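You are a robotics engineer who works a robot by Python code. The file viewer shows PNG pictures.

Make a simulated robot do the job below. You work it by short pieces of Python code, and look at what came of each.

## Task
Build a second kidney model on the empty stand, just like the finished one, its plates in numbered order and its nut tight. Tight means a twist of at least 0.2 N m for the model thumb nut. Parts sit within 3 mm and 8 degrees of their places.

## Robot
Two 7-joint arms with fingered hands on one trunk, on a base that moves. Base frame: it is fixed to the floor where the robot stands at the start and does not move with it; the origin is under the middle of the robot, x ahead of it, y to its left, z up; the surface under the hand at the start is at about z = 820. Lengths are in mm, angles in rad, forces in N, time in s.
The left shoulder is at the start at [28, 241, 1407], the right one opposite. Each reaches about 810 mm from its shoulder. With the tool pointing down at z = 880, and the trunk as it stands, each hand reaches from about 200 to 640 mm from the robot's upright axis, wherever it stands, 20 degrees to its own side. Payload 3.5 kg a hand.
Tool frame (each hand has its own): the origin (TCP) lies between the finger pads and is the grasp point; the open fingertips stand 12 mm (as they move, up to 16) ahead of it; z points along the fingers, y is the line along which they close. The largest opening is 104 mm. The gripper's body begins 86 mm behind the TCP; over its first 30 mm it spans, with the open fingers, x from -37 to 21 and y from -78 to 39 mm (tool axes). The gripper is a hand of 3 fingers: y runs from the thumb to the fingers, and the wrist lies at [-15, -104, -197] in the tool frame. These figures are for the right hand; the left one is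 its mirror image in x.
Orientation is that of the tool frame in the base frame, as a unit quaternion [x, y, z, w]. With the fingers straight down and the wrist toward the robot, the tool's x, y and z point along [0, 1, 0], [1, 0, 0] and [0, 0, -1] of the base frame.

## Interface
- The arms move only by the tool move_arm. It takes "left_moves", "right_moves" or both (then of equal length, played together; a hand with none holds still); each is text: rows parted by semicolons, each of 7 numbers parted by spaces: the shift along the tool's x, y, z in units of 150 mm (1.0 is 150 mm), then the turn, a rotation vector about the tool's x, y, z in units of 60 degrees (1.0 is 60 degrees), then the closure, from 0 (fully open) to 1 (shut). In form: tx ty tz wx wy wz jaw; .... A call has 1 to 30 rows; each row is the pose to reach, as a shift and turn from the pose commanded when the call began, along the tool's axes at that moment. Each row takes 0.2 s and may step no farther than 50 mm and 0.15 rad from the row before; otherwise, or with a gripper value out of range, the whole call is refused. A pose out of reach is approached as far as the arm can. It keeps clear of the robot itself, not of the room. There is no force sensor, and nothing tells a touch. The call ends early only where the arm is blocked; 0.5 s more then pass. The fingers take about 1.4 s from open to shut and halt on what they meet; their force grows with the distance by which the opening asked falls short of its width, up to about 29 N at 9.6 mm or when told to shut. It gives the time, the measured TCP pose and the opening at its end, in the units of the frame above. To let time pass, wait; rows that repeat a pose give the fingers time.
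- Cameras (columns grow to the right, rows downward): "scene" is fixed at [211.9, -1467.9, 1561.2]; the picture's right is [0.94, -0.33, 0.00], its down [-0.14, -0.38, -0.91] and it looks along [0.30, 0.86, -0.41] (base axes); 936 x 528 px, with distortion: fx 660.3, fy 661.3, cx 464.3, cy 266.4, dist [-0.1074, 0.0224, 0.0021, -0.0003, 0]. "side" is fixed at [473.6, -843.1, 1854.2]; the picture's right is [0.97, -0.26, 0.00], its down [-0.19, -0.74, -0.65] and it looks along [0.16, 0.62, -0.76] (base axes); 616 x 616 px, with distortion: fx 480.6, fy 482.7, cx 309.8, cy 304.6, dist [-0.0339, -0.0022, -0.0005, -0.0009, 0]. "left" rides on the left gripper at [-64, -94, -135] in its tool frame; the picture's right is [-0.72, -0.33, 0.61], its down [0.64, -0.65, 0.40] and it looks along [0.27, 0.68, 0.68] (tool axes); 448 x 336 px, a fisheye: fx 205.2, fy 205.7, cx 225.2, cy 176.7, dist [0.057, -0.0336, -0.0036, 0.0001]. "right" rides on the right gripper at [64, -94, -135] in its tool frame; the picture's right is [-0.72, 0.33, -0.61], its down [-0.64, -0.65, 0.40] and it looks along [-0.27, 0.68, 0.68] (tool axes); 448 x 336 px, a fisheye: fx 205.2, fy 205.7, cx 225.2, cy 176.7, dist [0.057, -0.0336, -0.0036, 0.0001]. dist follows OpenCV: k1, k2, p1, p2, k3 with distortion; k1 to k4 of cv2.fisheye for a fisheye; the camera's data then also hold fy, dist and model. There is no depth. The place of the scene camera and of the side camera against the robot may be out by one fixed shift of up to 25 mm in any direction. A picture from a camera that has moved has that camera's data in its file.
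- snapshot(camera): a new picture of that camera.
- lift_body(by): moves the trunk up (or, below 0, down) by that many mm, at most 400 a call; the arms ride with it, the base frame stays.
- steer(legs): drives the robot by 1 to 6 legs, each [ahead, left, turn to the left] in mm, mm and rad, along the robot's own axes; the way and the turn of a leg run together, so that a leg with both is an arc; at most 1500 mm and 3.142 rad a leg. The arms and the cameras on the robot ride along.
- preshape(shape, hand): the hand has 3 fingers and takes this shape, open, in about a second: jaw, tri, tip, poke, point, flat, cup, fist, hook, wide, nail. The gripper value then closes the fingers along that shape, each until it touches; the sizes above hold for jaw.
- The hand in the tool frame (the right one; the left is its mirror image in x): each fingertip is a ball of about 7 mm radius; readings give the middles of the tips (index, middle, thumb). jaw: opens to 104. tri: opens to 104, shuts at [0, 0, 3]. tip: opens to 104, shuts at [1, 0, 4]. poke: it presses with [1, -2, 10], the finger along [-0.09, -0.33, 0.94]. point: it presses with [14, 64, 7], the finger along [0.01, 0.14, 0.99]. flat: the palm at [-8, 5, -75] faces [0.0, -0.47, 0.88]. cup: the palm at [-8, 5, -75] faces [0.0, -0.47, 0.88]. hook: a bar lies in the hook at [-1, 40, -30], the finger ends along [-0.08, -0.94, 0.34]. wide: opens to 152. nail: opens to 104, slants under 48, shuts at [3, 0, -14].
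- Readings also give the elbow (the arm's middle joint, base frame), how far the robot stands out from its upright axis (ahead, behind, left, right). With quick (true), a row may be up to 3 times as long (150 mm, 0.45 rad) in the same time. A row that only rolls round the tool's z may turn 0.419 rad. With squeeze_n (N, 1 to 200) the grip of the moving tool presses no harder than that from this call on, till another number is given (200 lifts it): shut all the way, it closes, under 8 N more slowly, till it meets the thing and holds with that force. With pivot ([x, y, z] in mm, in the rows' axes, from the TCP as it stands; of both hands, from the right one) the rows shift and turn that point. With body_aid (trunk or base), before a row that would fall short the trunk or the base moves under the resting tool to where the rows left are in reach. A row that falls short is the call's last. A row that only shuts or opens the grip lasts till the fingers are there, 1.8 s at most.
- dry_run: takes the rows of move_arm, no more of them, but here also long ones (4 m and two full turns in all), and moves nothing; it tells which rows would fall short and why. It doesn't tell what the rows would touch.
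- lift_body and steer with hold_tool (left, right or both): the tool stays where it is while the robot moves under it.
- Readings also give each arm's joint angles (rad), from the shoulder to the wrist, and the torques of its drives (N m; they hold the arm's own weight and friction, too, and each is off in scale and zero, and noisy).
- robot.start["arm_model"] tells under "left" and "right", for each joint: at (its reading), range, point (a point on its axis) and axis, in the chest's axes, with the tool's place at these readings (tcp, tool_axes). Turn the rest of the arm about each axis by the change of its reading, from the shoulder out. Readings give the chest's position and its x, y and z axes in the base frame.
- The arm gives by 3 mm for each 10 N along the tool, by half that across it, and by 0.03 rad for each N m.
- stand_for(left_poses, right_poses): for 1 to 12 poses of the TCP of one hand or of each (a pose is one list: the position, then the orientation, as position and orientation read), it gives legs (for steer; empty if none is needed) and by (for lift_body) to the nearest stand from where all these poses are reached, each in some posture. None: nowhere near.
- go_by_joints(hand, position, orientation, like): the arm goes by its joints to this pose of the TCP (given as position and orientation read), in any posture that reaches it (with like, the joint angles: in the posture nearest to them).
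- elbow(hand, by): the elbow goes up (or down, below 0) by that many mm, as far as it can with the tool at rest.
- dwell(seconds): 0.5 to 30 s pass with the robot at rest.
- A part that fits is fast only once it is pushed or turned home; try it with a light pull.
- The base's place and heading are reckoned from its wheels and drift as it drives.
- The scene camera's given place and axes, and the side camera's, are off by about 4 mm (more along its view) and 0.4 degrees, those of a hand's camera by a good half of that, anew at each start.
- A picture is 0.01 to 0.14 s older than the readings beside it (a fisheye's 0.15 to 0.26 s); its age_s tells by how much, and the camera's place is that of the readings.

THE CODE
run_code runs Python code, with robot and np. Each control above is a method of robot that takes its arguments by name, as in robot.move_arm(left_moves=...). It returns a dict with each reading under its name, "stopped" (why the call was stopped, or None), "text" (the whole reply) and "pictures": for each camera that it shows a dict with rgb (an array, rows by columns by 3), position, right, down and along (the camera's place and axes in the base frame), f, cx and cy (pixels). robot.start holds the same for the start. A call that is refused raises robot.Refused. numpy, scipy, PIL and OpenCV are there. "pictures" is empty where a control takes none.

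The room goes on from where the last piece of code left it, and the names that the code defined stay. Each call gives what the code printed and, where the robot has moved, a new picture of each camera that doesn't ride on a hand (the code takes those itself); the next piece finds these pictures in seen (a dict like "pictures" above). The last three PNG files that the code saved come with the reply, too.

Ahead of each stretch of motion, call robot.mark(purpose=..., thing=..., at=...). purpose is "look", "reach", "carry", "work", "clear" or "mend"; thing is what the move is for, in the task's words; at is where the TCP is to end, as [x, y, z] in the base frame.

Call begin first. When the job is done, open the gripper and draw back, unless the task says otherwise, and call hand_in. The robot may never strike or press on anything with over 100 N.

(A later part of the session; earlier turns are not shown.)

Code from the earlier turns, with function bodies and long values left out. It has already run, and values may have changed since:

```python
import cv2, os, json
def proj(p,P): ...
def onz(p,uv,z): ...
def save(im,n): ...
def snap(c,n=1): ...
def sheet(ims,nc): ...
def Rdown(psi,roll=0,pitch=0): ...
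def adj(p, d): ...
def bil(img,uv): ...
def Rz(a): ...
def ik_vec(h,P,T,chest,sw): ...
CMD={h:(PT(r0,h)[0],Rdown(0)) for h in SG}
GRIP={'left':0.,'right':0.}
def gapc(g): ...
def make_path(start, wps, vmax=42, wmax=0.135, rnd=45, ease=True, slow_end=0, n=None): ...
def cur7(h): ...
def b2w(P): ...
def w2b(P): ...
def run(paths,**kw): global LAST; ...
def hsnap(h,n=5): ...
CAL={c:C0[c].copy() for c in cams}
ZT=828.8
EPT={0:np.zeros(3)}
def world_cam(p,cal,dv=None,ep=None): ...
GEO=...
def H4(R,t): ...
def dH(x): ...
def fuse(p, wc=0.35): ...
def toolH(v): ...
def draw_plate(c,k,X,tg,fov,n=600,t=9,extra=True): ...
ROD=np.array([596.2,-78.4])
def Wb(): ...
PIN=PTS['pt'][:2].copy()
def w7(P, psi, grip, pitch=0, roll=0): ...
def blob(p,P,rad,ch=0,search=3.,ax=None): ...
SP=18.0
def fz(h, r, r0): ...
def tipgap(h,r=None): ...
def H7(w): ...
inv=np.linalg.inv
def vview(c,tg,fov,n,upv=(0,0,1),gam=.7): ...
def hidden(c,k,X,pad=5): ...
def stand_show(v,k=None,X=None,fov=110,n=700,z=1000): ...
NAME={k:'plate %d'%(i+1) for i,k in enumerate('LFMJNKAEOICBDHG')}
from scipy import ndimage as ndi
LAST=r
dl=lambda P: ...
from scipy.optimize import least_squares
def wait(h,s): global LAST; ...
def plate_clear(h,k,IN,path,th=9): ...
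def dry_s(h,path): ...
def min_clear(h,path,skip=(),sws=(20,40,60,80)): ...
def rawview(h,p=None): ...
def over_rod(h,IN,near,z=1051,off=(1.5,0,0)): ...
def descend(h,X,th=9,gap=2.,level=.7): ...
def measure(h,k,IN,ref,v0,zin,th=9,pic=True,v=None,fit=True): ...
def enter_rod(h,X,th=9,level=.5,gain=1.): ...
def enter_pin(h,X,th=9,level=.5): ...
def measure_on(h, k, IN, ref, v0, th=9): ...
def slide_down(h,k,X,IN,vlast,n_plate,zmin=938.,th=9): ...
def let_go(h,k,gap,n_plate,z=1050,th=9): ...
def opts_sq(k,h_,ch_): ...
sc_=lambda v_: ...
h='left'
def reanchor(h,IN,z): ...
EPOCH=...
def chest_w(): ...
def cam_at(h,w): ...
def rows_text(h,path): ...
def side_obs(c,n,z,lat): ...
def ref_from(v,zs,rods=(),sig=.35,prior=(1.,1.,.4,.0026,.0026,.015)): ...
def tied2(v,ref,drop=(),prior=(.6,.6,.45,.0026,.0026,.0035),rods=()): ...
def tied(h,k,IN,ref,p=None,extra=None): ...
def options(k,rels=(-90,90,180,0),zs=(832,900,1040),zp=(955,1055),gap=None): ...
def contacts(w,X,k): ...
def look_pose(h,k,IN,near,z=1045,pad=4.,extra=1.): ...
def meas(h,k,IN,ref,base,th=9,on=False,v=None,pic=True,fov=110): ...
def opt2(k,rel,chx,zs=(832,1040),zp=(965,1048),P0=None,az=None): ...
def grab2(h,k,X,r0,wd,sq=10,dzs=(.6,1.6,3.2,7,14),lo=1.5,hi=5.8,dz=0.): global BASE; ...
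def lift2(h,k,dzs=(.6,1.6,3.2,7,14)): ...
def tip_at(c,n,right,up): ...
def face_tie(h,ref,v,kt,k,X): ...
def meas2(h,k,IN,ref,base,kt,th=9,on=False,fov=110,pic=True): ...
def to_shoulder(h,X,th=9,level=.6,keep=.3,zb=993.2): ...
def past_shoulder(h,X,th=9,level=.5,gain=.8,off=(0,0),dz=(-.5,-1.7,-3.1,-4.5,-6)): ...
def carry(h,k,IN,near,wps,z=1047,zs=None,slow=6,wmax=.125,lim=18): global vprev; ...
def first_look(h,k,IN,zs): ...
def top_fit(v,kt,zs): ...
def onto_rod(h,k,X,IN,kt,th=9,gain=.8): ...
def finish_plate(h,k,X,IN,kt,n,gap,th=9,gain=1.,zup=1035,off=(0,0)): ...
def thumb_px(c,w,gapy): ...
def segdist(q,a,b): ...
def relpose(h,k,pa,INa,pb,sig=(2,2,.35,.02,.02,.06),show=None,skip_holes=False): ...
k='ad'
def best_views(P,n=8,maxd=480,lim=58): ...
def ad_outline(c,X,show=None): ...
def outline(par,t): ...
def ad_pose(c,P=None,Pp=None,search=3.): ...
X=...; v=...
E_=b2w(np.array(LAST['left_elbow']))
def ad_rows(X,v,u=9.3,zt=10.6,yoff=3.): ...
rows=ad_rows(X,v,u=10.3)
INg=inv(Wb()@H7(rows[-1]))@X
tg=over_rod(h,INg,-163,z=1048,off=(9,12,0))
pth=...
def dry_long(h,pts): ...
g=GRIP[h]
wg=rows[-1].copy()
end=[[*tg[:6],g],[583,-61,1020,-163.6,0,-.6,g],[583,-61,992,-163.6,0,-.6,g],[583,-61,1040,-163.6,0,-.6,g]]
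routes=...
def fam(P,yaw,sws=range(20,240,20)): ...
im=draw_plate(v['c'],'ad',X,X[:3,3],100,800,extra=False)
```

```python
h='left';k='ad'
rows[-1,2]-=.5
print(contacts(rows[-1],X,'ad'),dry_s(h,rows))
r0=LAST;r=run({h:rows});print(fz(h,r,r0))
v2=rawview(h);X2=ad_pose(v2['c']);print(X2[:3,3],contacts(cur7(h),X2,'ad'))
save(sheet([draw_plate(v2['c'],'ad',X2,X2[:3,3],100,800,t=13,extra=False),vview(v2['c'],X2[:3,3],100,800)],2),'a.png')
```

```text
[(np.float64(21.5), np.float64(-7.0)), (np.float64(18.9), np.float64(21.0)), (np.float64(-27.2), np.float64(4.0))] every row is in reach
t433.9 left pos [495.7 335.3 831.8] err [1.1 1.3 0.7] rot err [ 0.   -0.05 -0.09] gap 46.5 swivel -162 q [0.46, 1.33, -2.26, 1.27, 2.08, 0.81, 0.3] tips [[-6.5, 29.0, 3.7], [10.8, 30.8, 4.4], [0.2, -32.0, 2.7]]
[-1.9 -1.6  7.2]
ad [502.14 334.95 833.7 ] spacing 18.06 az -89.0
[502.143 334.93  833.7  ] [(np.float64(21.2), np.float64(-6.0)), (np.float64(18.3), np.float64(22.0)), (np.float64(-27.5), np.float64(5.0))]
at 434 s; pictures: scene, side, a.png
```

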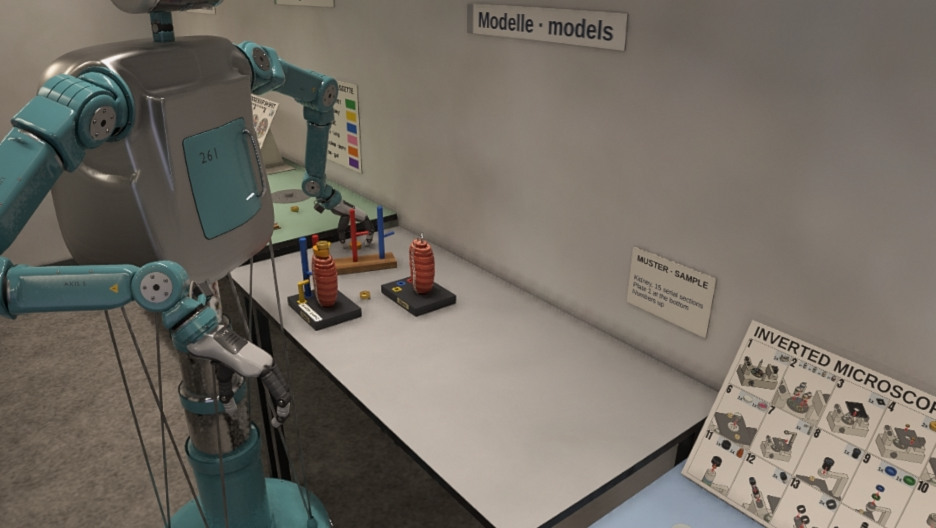

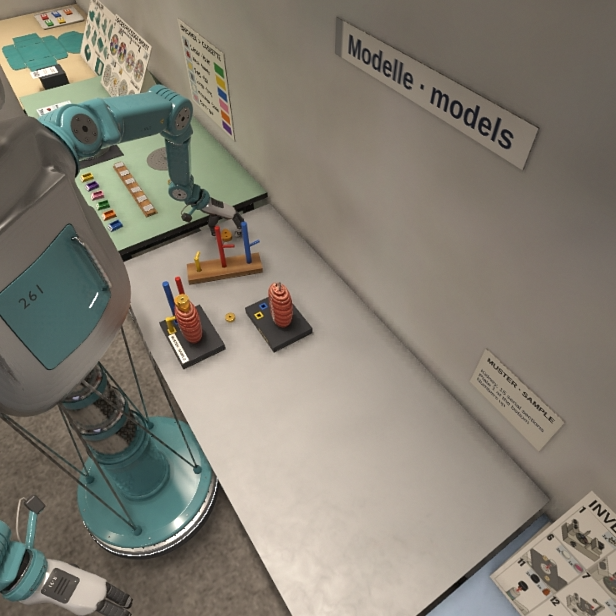

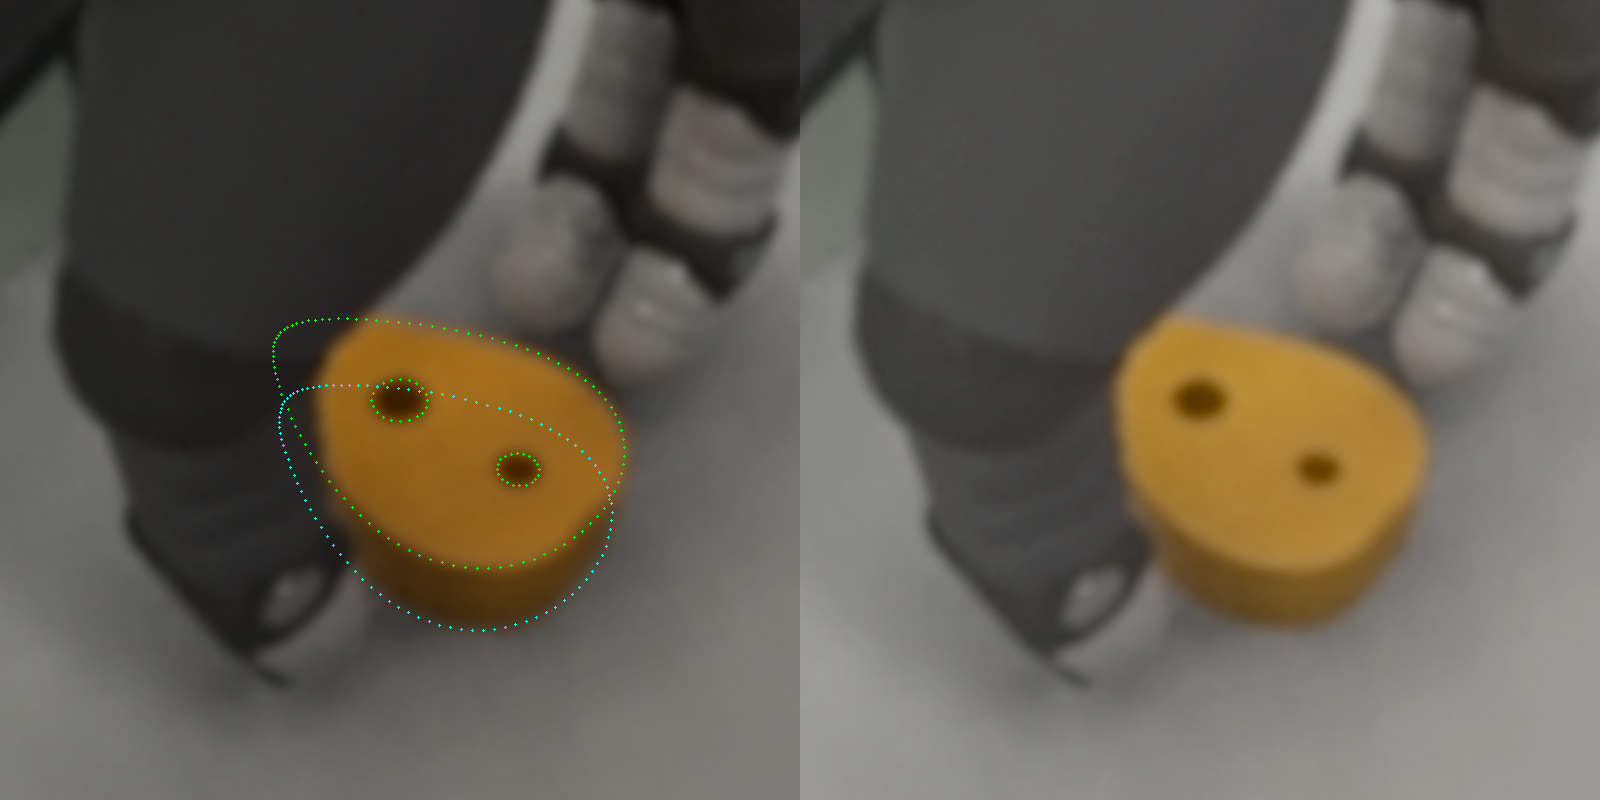

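```python
def ad_holes(c,X,use=(0,1),search=2.5):
    # hole centres in the plane of the held top face
    out=[]
    for j in use:
        u,rad=((0,3.3),(SP,2.4))[j];P=(X@[u,0,0,1])[:3];q,con=blob(c,P,rad,search=search,ax=X[:3,:2].T)
        d=np.linalg.lstsq(np.stack([proj(c,P+X[:3,i]*.5)-proj(c,P-X[:3,i]*.5) for i in(0,1)],1),q-proj(c,P),rcond=None)[0];out.append(np.array([u,0])+d)
    return np.array(out)
def ad_in(h,IN,p,use=(0,1)):
    c=world_cam(p,CAL[h],None,EPT[EPOCH]);T=Wb()@p['tool']
    for it in range(2):
        q=ad_holes(c,T@IN,use)
        if len(use)==2:
            d=q[1]-q[0];az=np.arctan2(d[1],d[0]);sp=np.linalg.norm(d);o=q[0]+d/sp*(sp-SP)*.4;IN=IN@H4(Rz(az),[*o,0])
        else: sp=SP;IN=IN@H4(np.eye(3),[*(q[0]-[(0,SP)[use[0]],0]),0])
    print('in hand',IN[:3,3].round(2),'yaw %.1f'%np.degrees(np.arctan2(IN[0,0],IN[1,0])),'spacing %.2f'%sp);return IN
w=cur7(h);w[6]=1;r=run({h:np.array([w])},squeeze_n=10);r=wait(h,1.0);print('force',fz(h,r,r0),'gap',tipgap(h))
pa=fuse(hsnap(h),.3);T_=Wb()@pa['tool'];IN0=inv(T_)@X2;print(IN0[:3,3],np.degrees(IN0[:2,2]));IN0=ad_in(h,IN0,pa)
c=world_cam(pa,CAL[h],None,EPT[EPOCH]);Xh=T_@IN0;print(Xh[:3,3])
save(sheet([draw_plate(c,'ad',Xh,Xh[:3,3],100,800,t=13,extra=False),vview(c,Xh[:3,3],100,800)],2),'a.png')
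```

```text
t434.6 left pos [495.5 336.4 832.5] err [0.9 2.4 1.4] rot err [ 0.09  0.36 -0.17] gap 31.9 swivel -162 q [0.46, 1.33, -2.26, 1.27, 2.08, 0.8, 0.3] tips [[-5.2, 20.0, 3.9], [10.8, 20.5, 4.3], [-0.2, -30.0, 4.3]]
t 435.7 opening 21.7 tip gap 28.4 [[-6.6, 14.9, 5.4], [11.5, 14.2, 4.1], [0.7, -27.9, 3.4]]
force [-2.6 -1.7  7.5] gap 28.4
[ 9.291 -3.824 -1.584] [0.027 0.672]
in hand [ 9.44 -5.17 -1.6 ] yaw -92.2 spacing 18.38
[500.797 335.107 833.7  ]
at 436 s; pictures: scene, side, a.png
```

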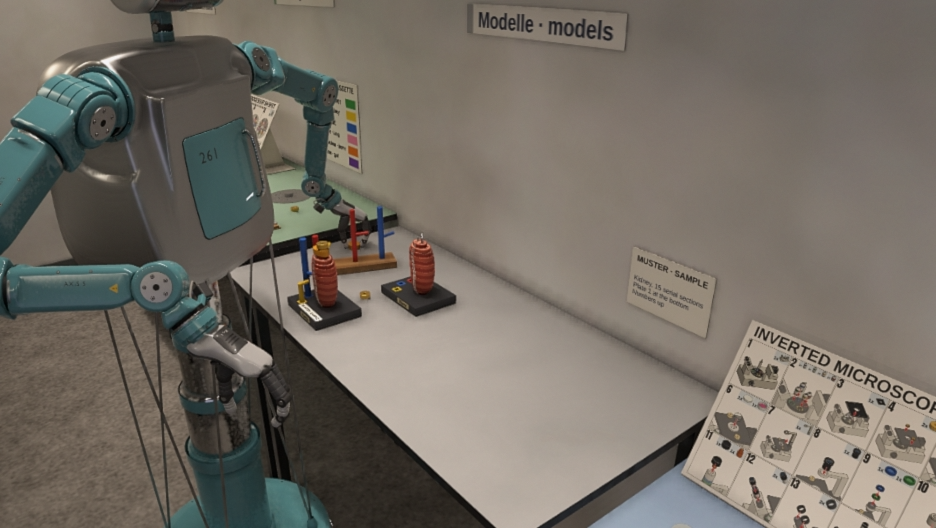

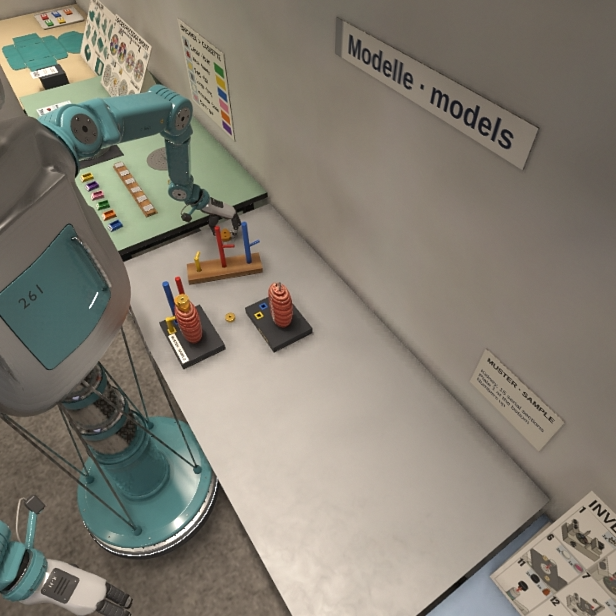

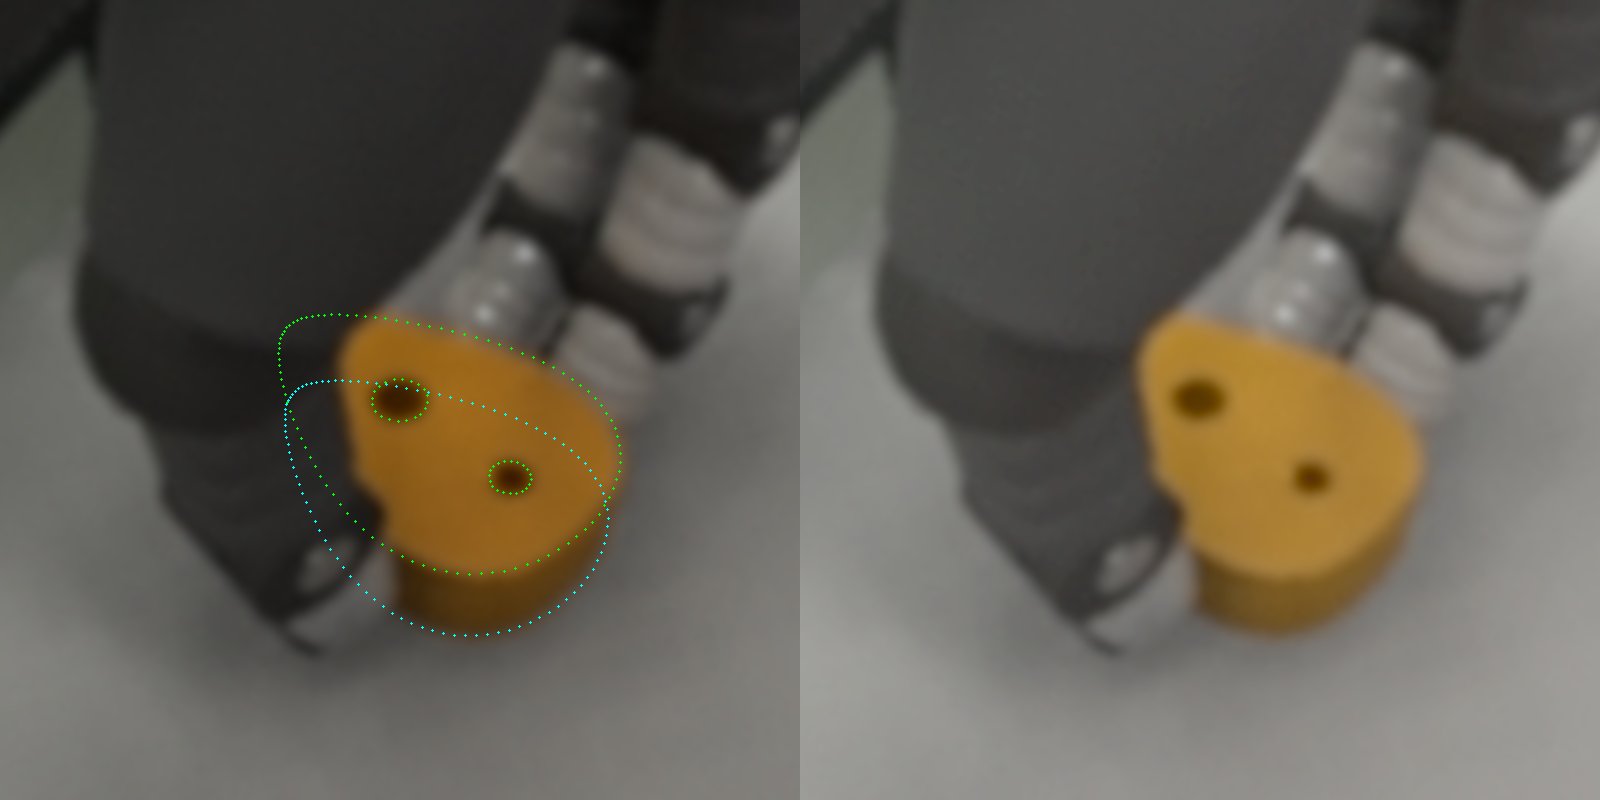

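```python
BASE=(pa,IN0);t0=np.array(LAST[h+'_fingertips']);w=cur7(h);robot.mark(purpose='carry',thing=NAME[k],at=[float(x) for x in w2b(np.r_[ROD,992.])])
r=run({h:np.array([w+np.r_[0,0,d,0,0,0,0] for d in (.6,1.6,3.2,7,14)])});pb=fuse(hsnap(h));IN=ad_in(h,IN0,pb);c=world_cam(pb,CAL[h],None,EPT[EPOCH]);Xh=Wb()@pb['tool']@IN
print((np.array(LAST[h+'_fingertips'])-t0).round(1),tipgap(h))
ca=world_cam(pa,CAL[h],None,EPT[EPOCH]);Xa=Wb()@pa['tool']@IN0
save(sheet([draw_plate(c,'ad',Xh,Xh[:3,3],100,800,t=13,extra=False),vview(c,Xh[:3,3],100,800),draw_plate(ca,'ad',Xa,Xa[:3,3],100,800,t=13,extra=False),vview(ca,Xa[:3,3],100,800)],2),'a.png')
```

```text
t437.1 left pos [495.9 333.8 842.6] err [ 1.3 -0.2 -2.5] rot err [ 0.08 -0.13 -0.25] gap 21.3 swivel -166 q [0.43, 1.39, -2.18, 1.34, 2.07, 0.79, 0.24] tips [[-6.9, 16.1, 4.5], [11.5, 14.2, 4.1], [0.7, -26.9, 2.9]]
in hand [ 9.48 -4.44 -1.59] yaw -94.2 spacing 18.53
[[-0.3  1.2 -0.9]
 [ 0.   0.   0. ]
 [ 0.   1.  -0.5]] 28.0
at 437 s; pictures: scene, side, a.png
```

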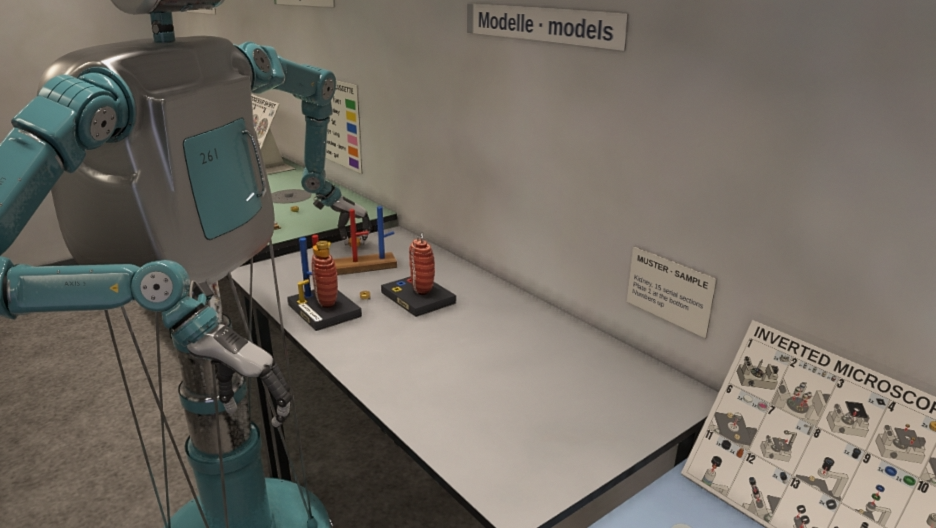

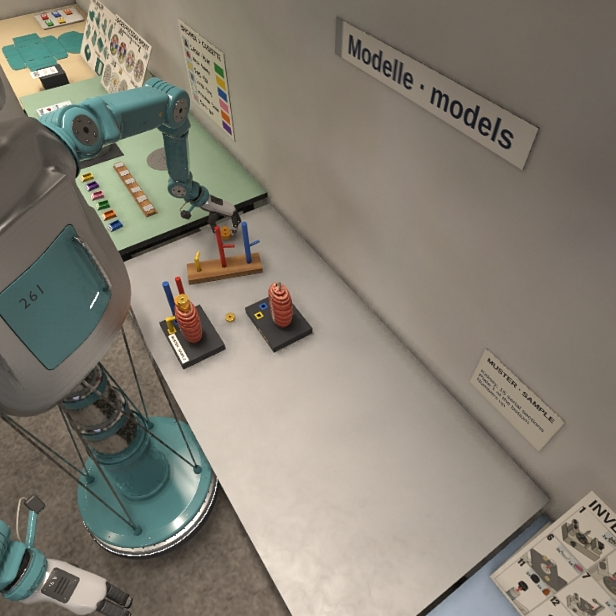

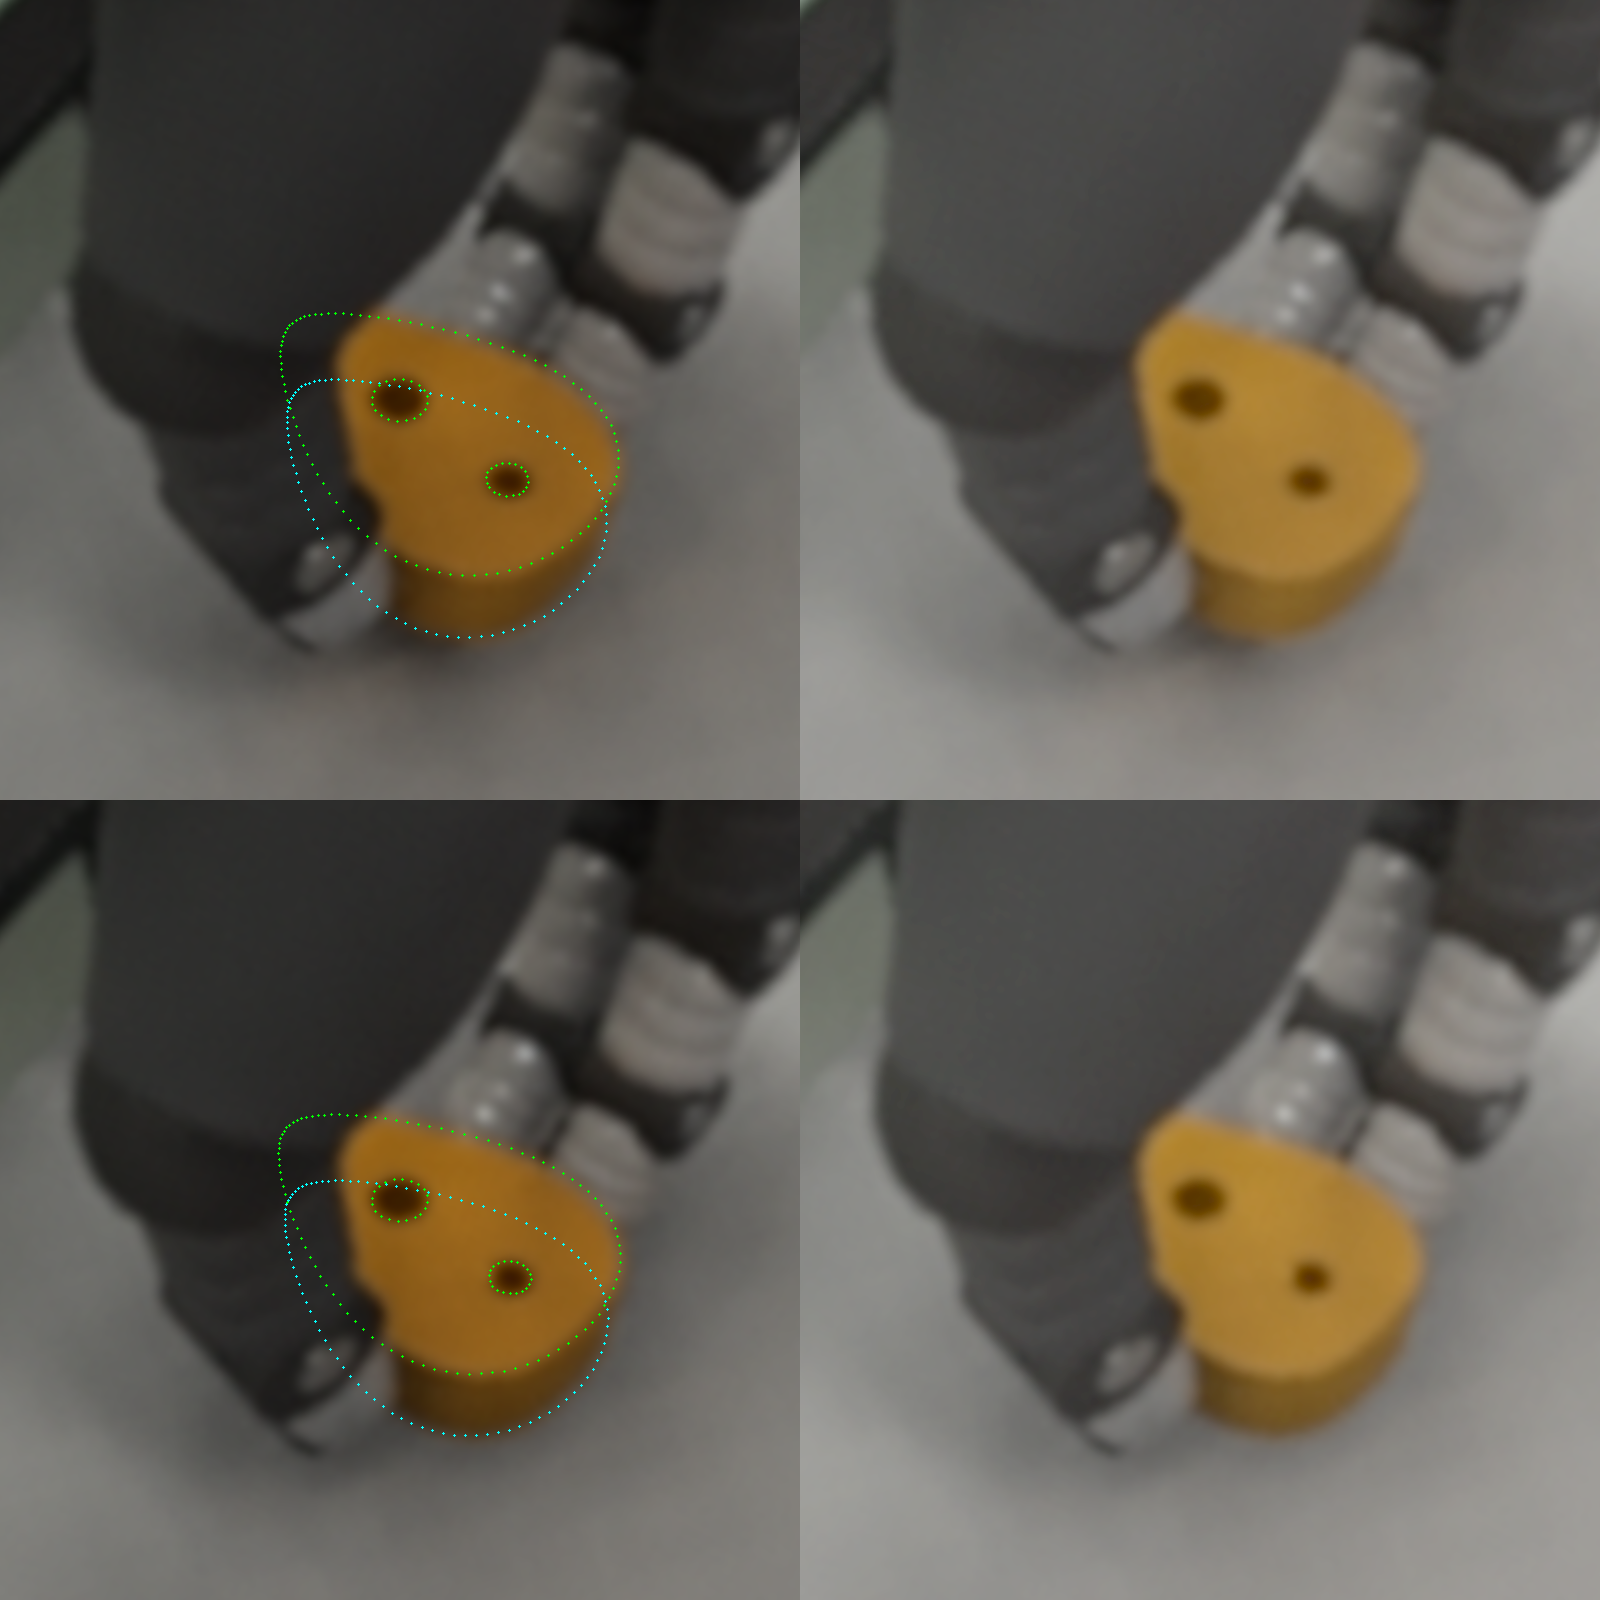

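```python
def ad_edges(c,X,sel=None):
    # edge offsets (px along the outward image normal) on the top rim and the near bottom rim
    t=np.linspace(0,2*np.pi,72,endpoint=False);g=(0,0,0,GEO['ad'][0]/2,GEO['ad'][1]/2,GEO['ad'][2],GEO['ad'][3]);o=outline(g,t);o2=outline(g,t+.01);tn=o2-o;nr=np.c_[tn[:,1],-tn[:,0]];nr/=np.linalg.norm(nr,axis=1)[:,None]
    cam=(inv(X)@np.r_[c['position'],1])[:3];I=c['rgb'].astype(np.float32);Y=I[...,1]-I[...,2];L=I[...,0]*.4+I[...,1]*.6;out={}
    for i in range(72):
        d=cam[:2]-o[i];face=nr[i]@d/np.linalg.norm(d)
        for z in(0,-13):
            if z and face<.3 or (not z and -.1<face<.35): continue
            if sel is not None and (i,z) not in sel: continue
            Pm=np.r_[o[i],z];f=lambda q:proj(c,(X@np.r_[q,1])[:3]);q=f(Pm);tv=f(np.r_[o2[i],z])-q;tv/=np.linalg.norm(tv);n=np.array([tv[1],-tv[0]]);n*=np.sign(n@(f(Pm+np.r_[nr[i],0])-q))
            s=np.arange(-4,4.01,.25);F=L if(not z and face>0) else Y;pr=np.mean([bil(F,q+s[:,None]*n+a*tv) for a in(-.7,0,.7)],0);gd=-np.gradient(ndi.gaussian_filter1d(pr,2,mode='nearest'));j=gd[6:-6].argmax()+6
            w=np.clip(gd-.5*gd[j],0,None)*(np.abs(s-s[j])<2.1);amp=pr[max(j-8,0)]-pr[min(j+8,len(s)-1)]
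            if w.sum()>0: out[i,z]=(Pm,q+n*(w@s/w.sum()),n,w@s/w.sum(),amp)
    return out
E0=ad_edges(v2['c'],X2);E1=ad_edges(c,Xh)
for key in E0: 
    if key in E1: print(key,E0[key][0].round(0),'%.2f %.2f | %d %d'%(E0[key][3],E1[key][3],E0[key][4],E1[key][4]))
```

```text
(0, 0) [29.  0.  0.] -0.81 -0.01 | 46 32
(0, -13) [ 29.   0. -13.] -1.42 -1.49 | 29 29
(1, -13) [ 29.   2. -13.] -1.41 -1.50 | 28 29
(7, 0) [25. 12.  0.] -0.15 -0.45 | 55 55
(8, 0) [24. 14.  0.] -0.17 -0.65 | 56 54
(9, 0) [22. 15.  0.] -0.29 -0.86 | 55 54
(10, 0) [21. 16.  0.] -0.28 -1.03 | 54 53
(11, 0) [19. 17.  0.] -0.42 -1.11 | 53 52
(12, 0) [17. 17.  0.] -0.43 -1.24 | 56 52
(13, 0) [15. 17.  0.] -0.34 -1.18 | 60 50
(14, 0) [13. 18.  0.] -0.33 -1.09 | 63 49
(15, 0) [11. 17.  0.] -0.34 -0.99 | 64 49
(16, 0) [ 9. 17.  0.] -0.33 -0.65 | 64 50
(17, 0) [ 7. 17.  0.] -0.42 -0.50 | 64 55
(18, 0) [ 5. 16.  0.] -0.46 -0.48 | 64 56
(19, 0) [ 3. 16.  0.] -0.51 -0.53 | 67 58
(20, 0) [ 1. 15.  0.] -0.52 -0.64 | 67 59
(21, 0) [-1. 14.  0.] -0.63 -0.65 | 65 57
(22, 0) [-3. 13.  0.] -0.64 -0.57 | 64 57
(23, 0) [-5. 12.  0.] -0.52 -0.43 | 63 56
(24, 0) [-7. 11.  0.] -0.30 -0.24 | 63 56
(25, 0) [-9. 10.  0.] -0.08 0.08 | 64 57
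(26, 0) [-11.   9.   0.] 0.08 0.29 | 65 59
(27, 0) [-12.   8.   0.] -0.27 0.24 | 57 56
(28, 0) [-14.   7.   0.] -2.11 -0.89 | 47 46
(29, 0) [-15.   6.   0.] -2.75 -2.24 | 38 34
(30, 0) [-16.   5.   0.] -3.07 -2.83 | 21 18
(31, 0) [-17.   4.   0.] -3.11 -2.51 | 7 3
(32, 0) [-18.   3.   0.] -2.79 1.92 | 0 0
(33, 0) [-19.   3.   0.] -2.11 2.72 | 0 0
(34, 0) [-19.   2.   0.] -2.20 -2.00 | 0 0
(35, 0) [-19.   1.   0.] -0.55 -2.20 | 0 0
(36, 0) [-20.   0.   0.] -0.84 -0.65 | 0 0
(37, 0) [-19.  -1.   0.] 1.65 -0.72 | 0 0
(38, 0) [-19.  -2.   0.] 1.18 -1.06 | 0 0
(39, 0) [-19.  -3.   0.] 0.24 -1.36 | 0 0
(40, 0) [-18.  -3.   0.] -0.66 -1.58 | 0 0
(52, -13) [  1. -15. -13.] -2.86 1.71 | 19 0
(53, 0) [  3. -16.   0.] -0.34 -3.42 | 53 8
(53, -13) [  3. -16. -13.] -2.43 2.81 | 18 1
(54, 0) [  5. -16.   0.] -0.51 -3.44 | 39 11
(54, -13) [  5. -16. -13.] -1.29 1.78 | 19 0
(55, 0) [  7. -17.   0.] -0.68 -3.51 | 42 5
(55, -13) [  7. -17. -13.] -0.83 -1.83 | 18 0
(56, 0) [  9. -17.   0.] -0.56 -3.52 | 46 9
(56, -13) [  9. -17. -13.] -1.03 -2.26 | 19 3
(57, 0) [ 11. -17.   0.] -0.48 -3.31 | 50 29
(57, -13) [ 11. -17. -13.] -0.80 -0.41 | 21 1
(58, 0) [ 13. -18.   0.] -0.41 -2.04 | 50 35
(58, -13) [ 13. -18. -13.] -0.96 -2.42 | 21 9
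(59, 0) [ 15. -17.   0.] -0.33 -1.24 | 53 23
(59, -13) [ 15. -17. -13.] -1.06 -1.51 | 22 15
(60, 0) [ 17. -17.   0.] -0.32 -0.64 | 53 45
(60, -13) [ 17. -17. -13.] -0.92 -0.63 | 22 22
(61, 0) [ 19. -17.   0.] -0.11 -0.34 | 55 48
(61, -13) [ 19. -17. -13.] -0.91 -0.31 | 21 26
(62, 0) [ 21. -16.   0.] 0.06 -0.37 | 55 41
(62, -13) [ 21. -16. -13.] -0.80 -0.19 | 23 28
(63, 0) [ 22. -15.   0.] 0.04 -0.17 | 54 37
(63, -13) [ 22. -15. -13.] -0.66 -0.25 | 26 32
(64, 0) [ 24. -14.   0.] 0.20 0.25 | 52 33
(64, -13) [ 24. -14. -13.] -0.45 -0.17 | 27 33
(65, 0) [ 25. -12.   0.] 0.56 0.65 | 48 30
(65, -13) [ 25. -12. -13.] -0.47 0.02 | 28 34
(66, 0) [ 26. -11.   0.] 0.62 0.68 | 51 32
(66, -13) [ 26. -11. -13.] -0.36 0.04 | 27 36
(67, 0) [27. -9.  0.] 0.60 0.98 | 52 34
(67, -13) [ 27.  -9. -13.] -0.32 -0.10 | 29 34
(68, 0) [28. -8.  0.] 0.51 0.77 | 52 38
(68, -13) [ 28.  -8. -13.] -0.58 -0.40 | 29 31
(69, 0) [28. -6.  0.] 0.11 0.48 | 52 39
(69, -13) [ 28.  -6. -13.] -0.76 -0.85 | 29 30
(70, 0) [29. -4.  0.] -0.44 0.33 | 50 37
(70, -13) [ 29.  -4. -13.] -0.94 -1.00 | 30 28
(71, 0) [29. -2.  0.] -0.74 0.22 | 49 38
(71, -13) [ 29.  -2. -13.] -1.11 -1.44 | 30 30
at 437 s; pictures: none, as the robot has not moved
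```

```python
SEL={(i,0) for i in list(range(7,27))+list(range(61,72))+[0]}|{(i,-13) for i in list(range(60,72))+[0,1]}
E0=ad_edges(v2['c'],X2,SEL);H0=ad_holes(v2['c'],X2)
def ad_fit(h,INp,p,use=(0,1),sig=(1.5,1.5,.4,.04,.04,.06),drop=(),c=None,T=None,INs=None):
    c=c or world_cam(p,CAL[h],None,EPT[EPOCH]);T=Wb()@p['tool'] if T is None else T;IN=INp.copy() if INs is None else INs;sig=np.array(sig)
    for it in range(2):
        X=T@IN;E=ad_edges(c,X,SEL);ks=[q for q in E if q in E0 and E[q][4]>.4*E0[q][4] and q[0] not in drop];hq=ad_holes(c,X,use) if len(use) else np.zeros((0,2));hu=[proj(c,(X@[*q,0,1])[:3]) for q in hq]
        P=np.array([np.r_[E[q][0],1] for q in ks]);Q=np.array([E[q][1]-E[q][2]*E0[q][3] for q in ks]);N=np.array([E[q][2] for q in ks]);sg=np.array([.6 if(q[1]==0 and 9<=q[0]<=16) else .33 for q in ks])
        def res(x):
            Xx=T@INp@dH(x);return np.r_[((proj(c,(P@Xx.T)[:,:3])-Q)*N).sum(1)/sg,np.ravel([(proj(c,(Xx@[*H0[j],0,1])[:3])-u)/.11 for j,u in zip(use,hu)]),x/sig]
        sc=np.array([1,1,1,.03,.03,.03]);o=least_squares(res,np.zeros(6),x_scale=sc,loss='soft_l1',jac=lambda x:np.stack([(res(x+e*.02)-res(x-e*.02))/(.04*e.sum()) for e in np.diag(sc)],1));IN=INp@dH(o.x)
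    sd=np.sqrt(np.diag(np.linalg.inv(o.jac.T@o.jac)));print('fit: in hand',IN[:3,3].round(2),'yaw %.1f'%np.degrees(np.arctan2(IN[0,0],IN[1,0])),'tilt',np.degrees(IN[:2,2]).round(1),'sd',sd[:3].round(2),np.degrees(sd[3:]).round(1),'rms %.2f'%o.fun[:-6].std(),len(ks));return IN
print(ad_fit(h,inv(Wb()@v2['p']['tool'])@X2,v2['p'])[:3,3])
INa=ad_fit(h,IN0,pa);INb=ad_fit(h,IN,pb)
for j in range(3): ad_fit(h,IN,fuse(hsnap(h)))
```

```text
fit: in hand [ 8.81 -3.75 -1.85] yaw -88.0 tilt [-0.   0.6] sd [0.12 0.21 0.28] [0.5 0.5 0.5] rms 0.00 46
[ 8.813 -3.75  -1.848]
fit: in hand [ 9.3  -5.37 -1.93] yaw -91.6 tilt [-1.1  2. ] sd [0.17 0.25 0.37] [0.6 0.5 0.6] rms 0.45 46
fit: in hand [ 9.2  -4.91 -2.4 ] yaw -93.0 tilt [-2.5  2.8] sd [0.22 0.28 0.43] [0.6 0.5 0.6] rms 0.57 46
fit: in hand [ 9.19 -4.92 -2.41] yaw -92.9 tilt [-2.6  2.8] sd [0.22 0.28 0.44] [0.6 0.6 0.6] rms 0.58 46
fit: in hand [ 9.2 -4.9 -2.4] yaw -93.0 tilt [-2.6  2.8] sd [0.22 0.28 0.44] [0.6 0.5 0.6] rms 0.57 46
fit: in hand [ 9.18 -4.93 -2.45] yaw -93.0 tilt [-2.5  2.7] sd [0.22 0.28 0.44] [0.6 0.5 0.6] rms 0.57 46
at 437 s; pictures: none, as the robot has not moved
```

```python
IN=INb;BASE=(pb,IN);vprev=rawview(h)
for z in(1040,1045):
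    tg=look_pose(h,k,IN,-163,z=z);print(tg.round(1),thumb_px(cam_at(h,tg),tg,27))
w0=cur7(h);print(w0)
for wps in([[495,334,1030,-60,0,0,1],[540,150,1060,-130,0,0,1]],[[495,334,1015,-50,0,0,1],[520,200,1055,-110,0,0,1]],[[495,334,1015,-60,0,0,1],[530,180,1055,-125,0,0,1]]):
    path=make_path(w0,wps+[tg],vmax=36,wmax=.135,slow_end=5);print(len(path));print(robot.dry_run(left_moves=rows_text(h,path[:30]))['text']);min_clear(h,path);print(plate_clear(h,k,IN,path,13))
```

```text
offset 14.0
[ 574.2  -74.9 1038.2 -158.8   -2.5   -2.8    1. ] [1.9, 26.0]
offset 11.0
[ 575.8  -72.3 1043.2 -158.8   -2.5   -2.8    1. ] [1.9, 25.4]
[494.552 334.04  845.121  -0.398   0.     -0.6     1.   ]
27
every row is in reach
left fingertips at the last pose, as now bent (base frame): [[558.0, -72.0, 1039.0], [566.0, -88.0, 1039.0], [601.0, -64.0, 1038.0]]
hand 25 rod at row 26; arm 111 at row 21; torso 170
['21tab', '39tab', '62tab', '73tab', '86tab', '102tab', '120tab', '123red', '119red', '108red', '94red', '79blu', '64blu', '53blu', '47blu', '49blu', '52blu', '56blu', '72blu', '97blu', '90pin', '61pin', '39rod', '27rod', '25rod', '24rod', '24rod']
26
every row is in reach
left fingertips at the last pose, as now bent (base frame): [[558.0, -72.0, 1039.0], [566.0, -88.0, 1039.0], [601.0, -64.0, 1038.0]]
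hand 25 rod at row 25; arm 113 at row 21; torso 170
['22tab', '41tab', '67tab', '76tab', '92tab', '111tab', '120red', '114red', '103red', '90red', '79red', '68blu', '58blu', '51blu', '48blu', '50blu', '52blu', '69blu', '94blu', '89pin', '59pin', '38rod', '26rod', '24rod', '24rod', '24rod']
27
every row is in reach
left fingertips at the last pose, as now bent (base frame): [[558.0, -72.0, 1039.0], [566.0, -88.0, 1039.0], [601.0, -64.0, 1038.0]]
hand 25 rod at row 26; arm 112 at row 21; torso 170
['21tab', '37tab', '58tab', '71tab', '82tab', '96tab', '112tab', '122red', '117red', '106red', '92red', '79blu', '64blu', '52blu', '45blu', '45blu', '48blu', '52blu', '67blu', '93blu', '89pin', '60pin', '38rod', '26rod', '24rod', '24rod', '24rod']
at 437 s; pictures: scene, side
```

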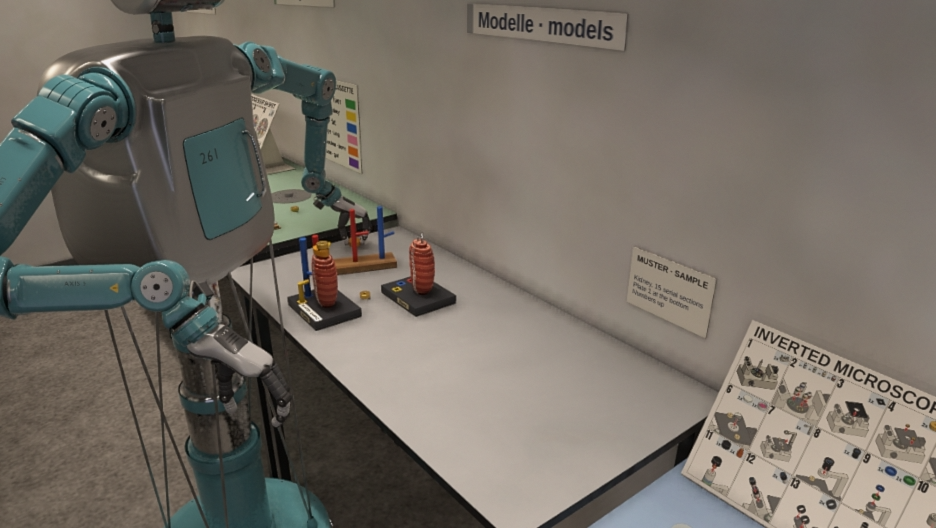

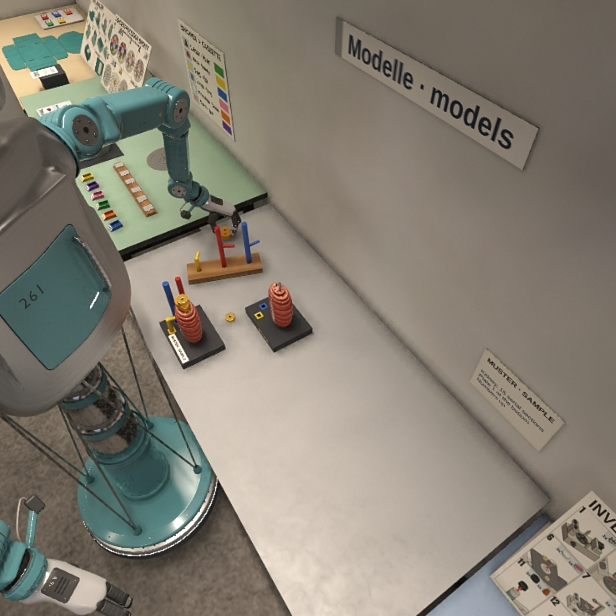

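```python
t0_=over_rod(h,IN,-159,z=1045,off=(0,0,0));Rt=Rdown(*t0_[3:6]);out=[]
for dx in range(-4,22,2):
    for dy in range(-4,22,2):
        w=t0_.copy();w[:2]+=(Rt@[dx,dy,0])[:2];cc=cam_at(h,w)
        if not [n for n in hidden(cc,k,Wb()@H7(w)@IN,4.) if n in('rt','pt')]: out.append((round(np.hypot(dx,dy),1),dx,dy,thumb_px(cc,w,27)))
print([o for o in sorted(out) if o[3][0]>3][:8])
```

```text
[(np.float64(11.3), 8, 8, [3.2, 26.6]), (np.float64(11.7), 10, 6, [5.1, 28.2]), (np.float64(12.8), 8, 10, [3.6, 27.1]), (np.float64(12.8), 10, 8, [5.2, 28.5]), (np.float64(13.4), 12, 6, [7.2, 30.1]), (np.float64(14.1), 10, 10, [5.5, 29.0]), (np.float64(14.4), 8, 12, [4.2, 27.6]), (np.float64(14.4), 12, 8, [7.2, 30.5])]
at 437 s; pictures: none, as the robot has not moved
```

```python
tg=t0_.copy();tg[:2]+=(Rt@[11,7,0])[:2];print(tg.round(1))
path=make_path(cur7(h),[[495,334,1025,-60,0,0,1],[540,150,1062,-130,0,0,1],tg],vmax=36,wmax=.125,slow_end=5);d=dry_s(h,path);print(len(path),d);m=min_clear(h,path);print(plate_clear(h,k,IN,path,13))
if d.startswith('every') and len(path)<=30 and m>18:
    r=run({h:path});print(tipgap(h));p=fuse(hsnap(h));IN1=ad_fit(h,IN,p)
    c=world_cam(p,CAL[h],None,EPT[EPOCH]);Xh=Wb()@p['tool']@IN1
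    save(sheet([stand_show(dict(c=c),k,Xh,100,800,1000),vview(c,np.r_[(ROD+PIN)/2,1000],100,800)],2),'a.png');save(cv2.resize(p['rgb'],None,fx=3,fy=3,interpolation=cv2.INTER_CUBIC),'b.png')
```

```text
[ 579.1  -75.8 1043.2 -158.8   -2.5   -2.8    1. ]
28 every row is in reach
hand 25 rod at row 27; arm 109 at row 22; torso 170
['21tab', '37tab', '58tab', '71tab', '81tab', '95tab', '111tab', '123red', '121red', '114red', '100red', '87red', '73blu', '59blu', '50blu', '47blu', '50blu', '53blu', '58blu', '74blu', '98blu', '89pin', '60pin', '37rod', '26rod', '25rod', '24rod', '24rod']
t443.2 left pos [ 577.8  -76.3 1042.2] err [-1.3 -0.5 -1. ] rot err [-0.07 -0.18 -0.27] gap 0.0 swivel 68 q [0.83, 0.85, -0.82, 1.28, -1.42, 1.82, 1.28] tips [[-5.9, 3.7, 4.7], [11.4, 1.6, 3.4], [0.6, -5.7, 1.6]]
-5.6
Traceback (most recent call last):
  File "code361", line 4, in <module>
    r=run({h:path});print(tipgap(h));p=fuse(hsnap(h));IN1=ad_fit(h,IN,p)
                                                          ~~~~~~^^^^^^^^
  File "code358", line 10, in ad_fit
    sc=np.array([1,1,1,.03,.03,.03]);o=least_squares(res,np.zeros(6),x_scale=sc,loss='soft_l1',jac=lambda x:np.stack([(res(x+e*.02)-res(x-e*.02))/(.04*e.sum()) for e in np.diag(sc)],1));IN=INp@dH(o.x)
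                                       ~~~~~~~~~~~~~^^^^^^^^^^^^^^^^^^^^^^^^^^^^^^^^^^^^^^^^^^^^^^^^^^^^^^^^^^^^^^^^^^^^^^^^^^^^^^^^^^^^^^^^^^^^^^^^^^^^^^^^^^^^^^^^^^^^^^^^^^^^^^^^^^^^^
  File "code358", line 9, in res
    Xx=T@INp@dH(x);return np.r_[((proj(c,(P@Xx.T)[:,:3])-Q)*N).sum(1)/sg,np.ravel([(proj(c,(Xx@[*H0[j],0,1])[:3])-u)/.11 for j,u in zip(use,hu)]),x/sig]
                                          ~^~~~~
ValueError: matmul: Input operand 1 has a mismatch in its core dimension 0, with gufunc signature (n?,k),(k,m?)->(n?,m?) (size 4 is different from 0)
at 443 s; pictures: scene, side
```

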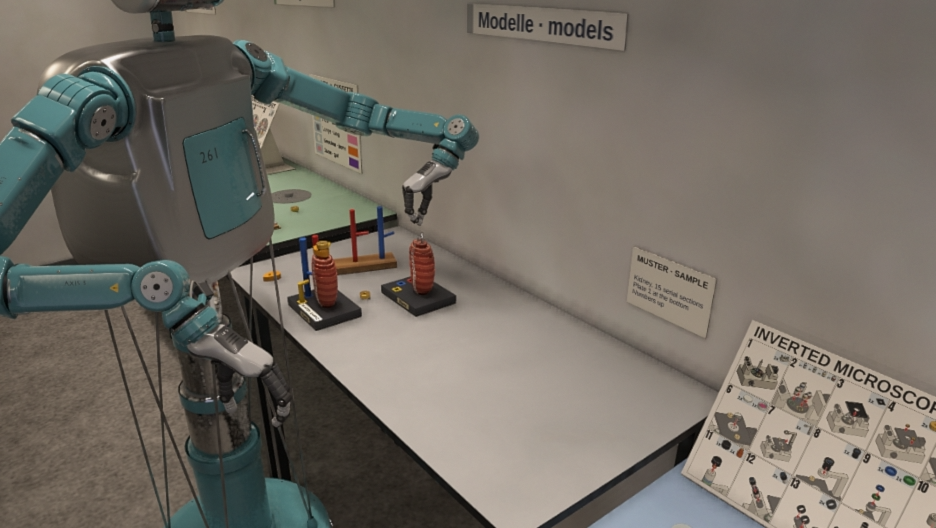

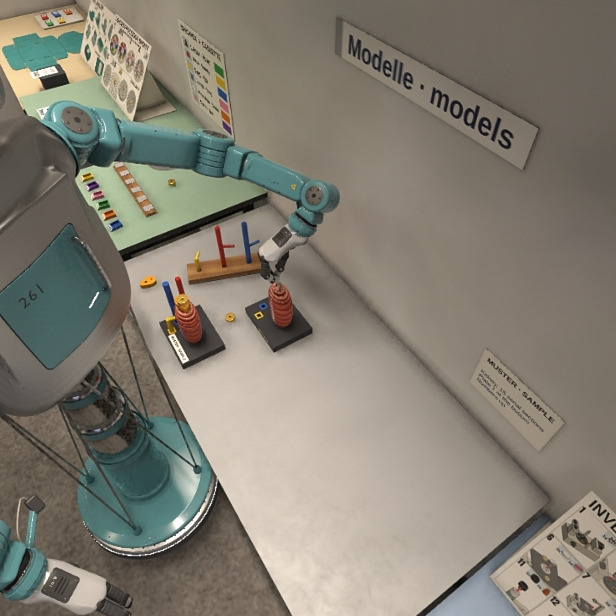

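```python
cs={nm:adj(snap(nm,9),CAL[nm]) for nm in('scene','side')}
Pa=onz(cs['side'],np.array([148.,282]),830.);print(Pa,dl(Pa),onz(cs['scene'],np.array([272.,275]),830.))
save(sheet([vview(cs['scene'],Pa,130,700),vview(cs['side'],Pa,130,700),vview(cs['scene'],[450,100,880],420,700),vview(cs['side'],[450,100,880],420,700)],2),'a.png')
p=fuse(hsnap(h));save(cv2.resize(p['rgb'],None,fx=3,fy=3,interpolation=cv2.INTER_CUBIC),'b.png');print(LAST['text'])
```

```text
[250.856 182.274 830.   ] [295.  95. 830.] [250.408 183.135 830.   ]
time_s: 443.2
left_position: [577.8, -76.3, 1042.2]
left_orientation: [0.824, -0.566, -0.03, 0.007]
left_finger_gap: 0.0
left_shape: jaw
left_fingertips: [[-5.9, 3.7, 4.7], [11.4, 1.6, 3.4], [0.6, -5.7, 1.6]]
left_joint angles: [0.831, 0.852, -0.822, 1.285, -1.417, 1.817, 1.283]
left_joint torques: [7.88, 5.02, 4.23, 3.66, 0.65, 0.48, -0.05]
left_elbow: [485.4, 128.9, 1253.0]
right_position: [178.8, -651.5, 993.8]
right_orientation: [0.878, 0.478, 0.004, 0.005]
right_finger_gap: 68.3
right_shape: jaw
right_fingertips: [[5.7, 39.8, 4.2], [-10.7, 39.9, 4.1], [-0.4, -41.3, 2.7]]
right_joint angles: [-0.297, 1.018, -0.08, 2.105, 0.531, -0.927, 0.623]
right_joint torques: [4.0, 7.53, 4.92, 2.83, -0.16, 0.54, -0.05]
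right_elbow: [-193.2, -558.4, 1230.1]
left joints allow a turn about the tool's z of: [4.538, -1.571]
trunk travel left (down, up): [-484.0, 270.0]
robot x, y, heading: [74.0, -142.3, -0.576]
stands out: [526.0, 240.0, 527.0, 573.0]
chest position: [80.5, -148.5, 1390.1]
chest axes: [[0.8376, -0.5456, -0.0273], [0.5458, 0.8379, 0.0], [0.0229, -0.0149, 0.9996]]
at 443 s; pictures: a.png, b.png
```

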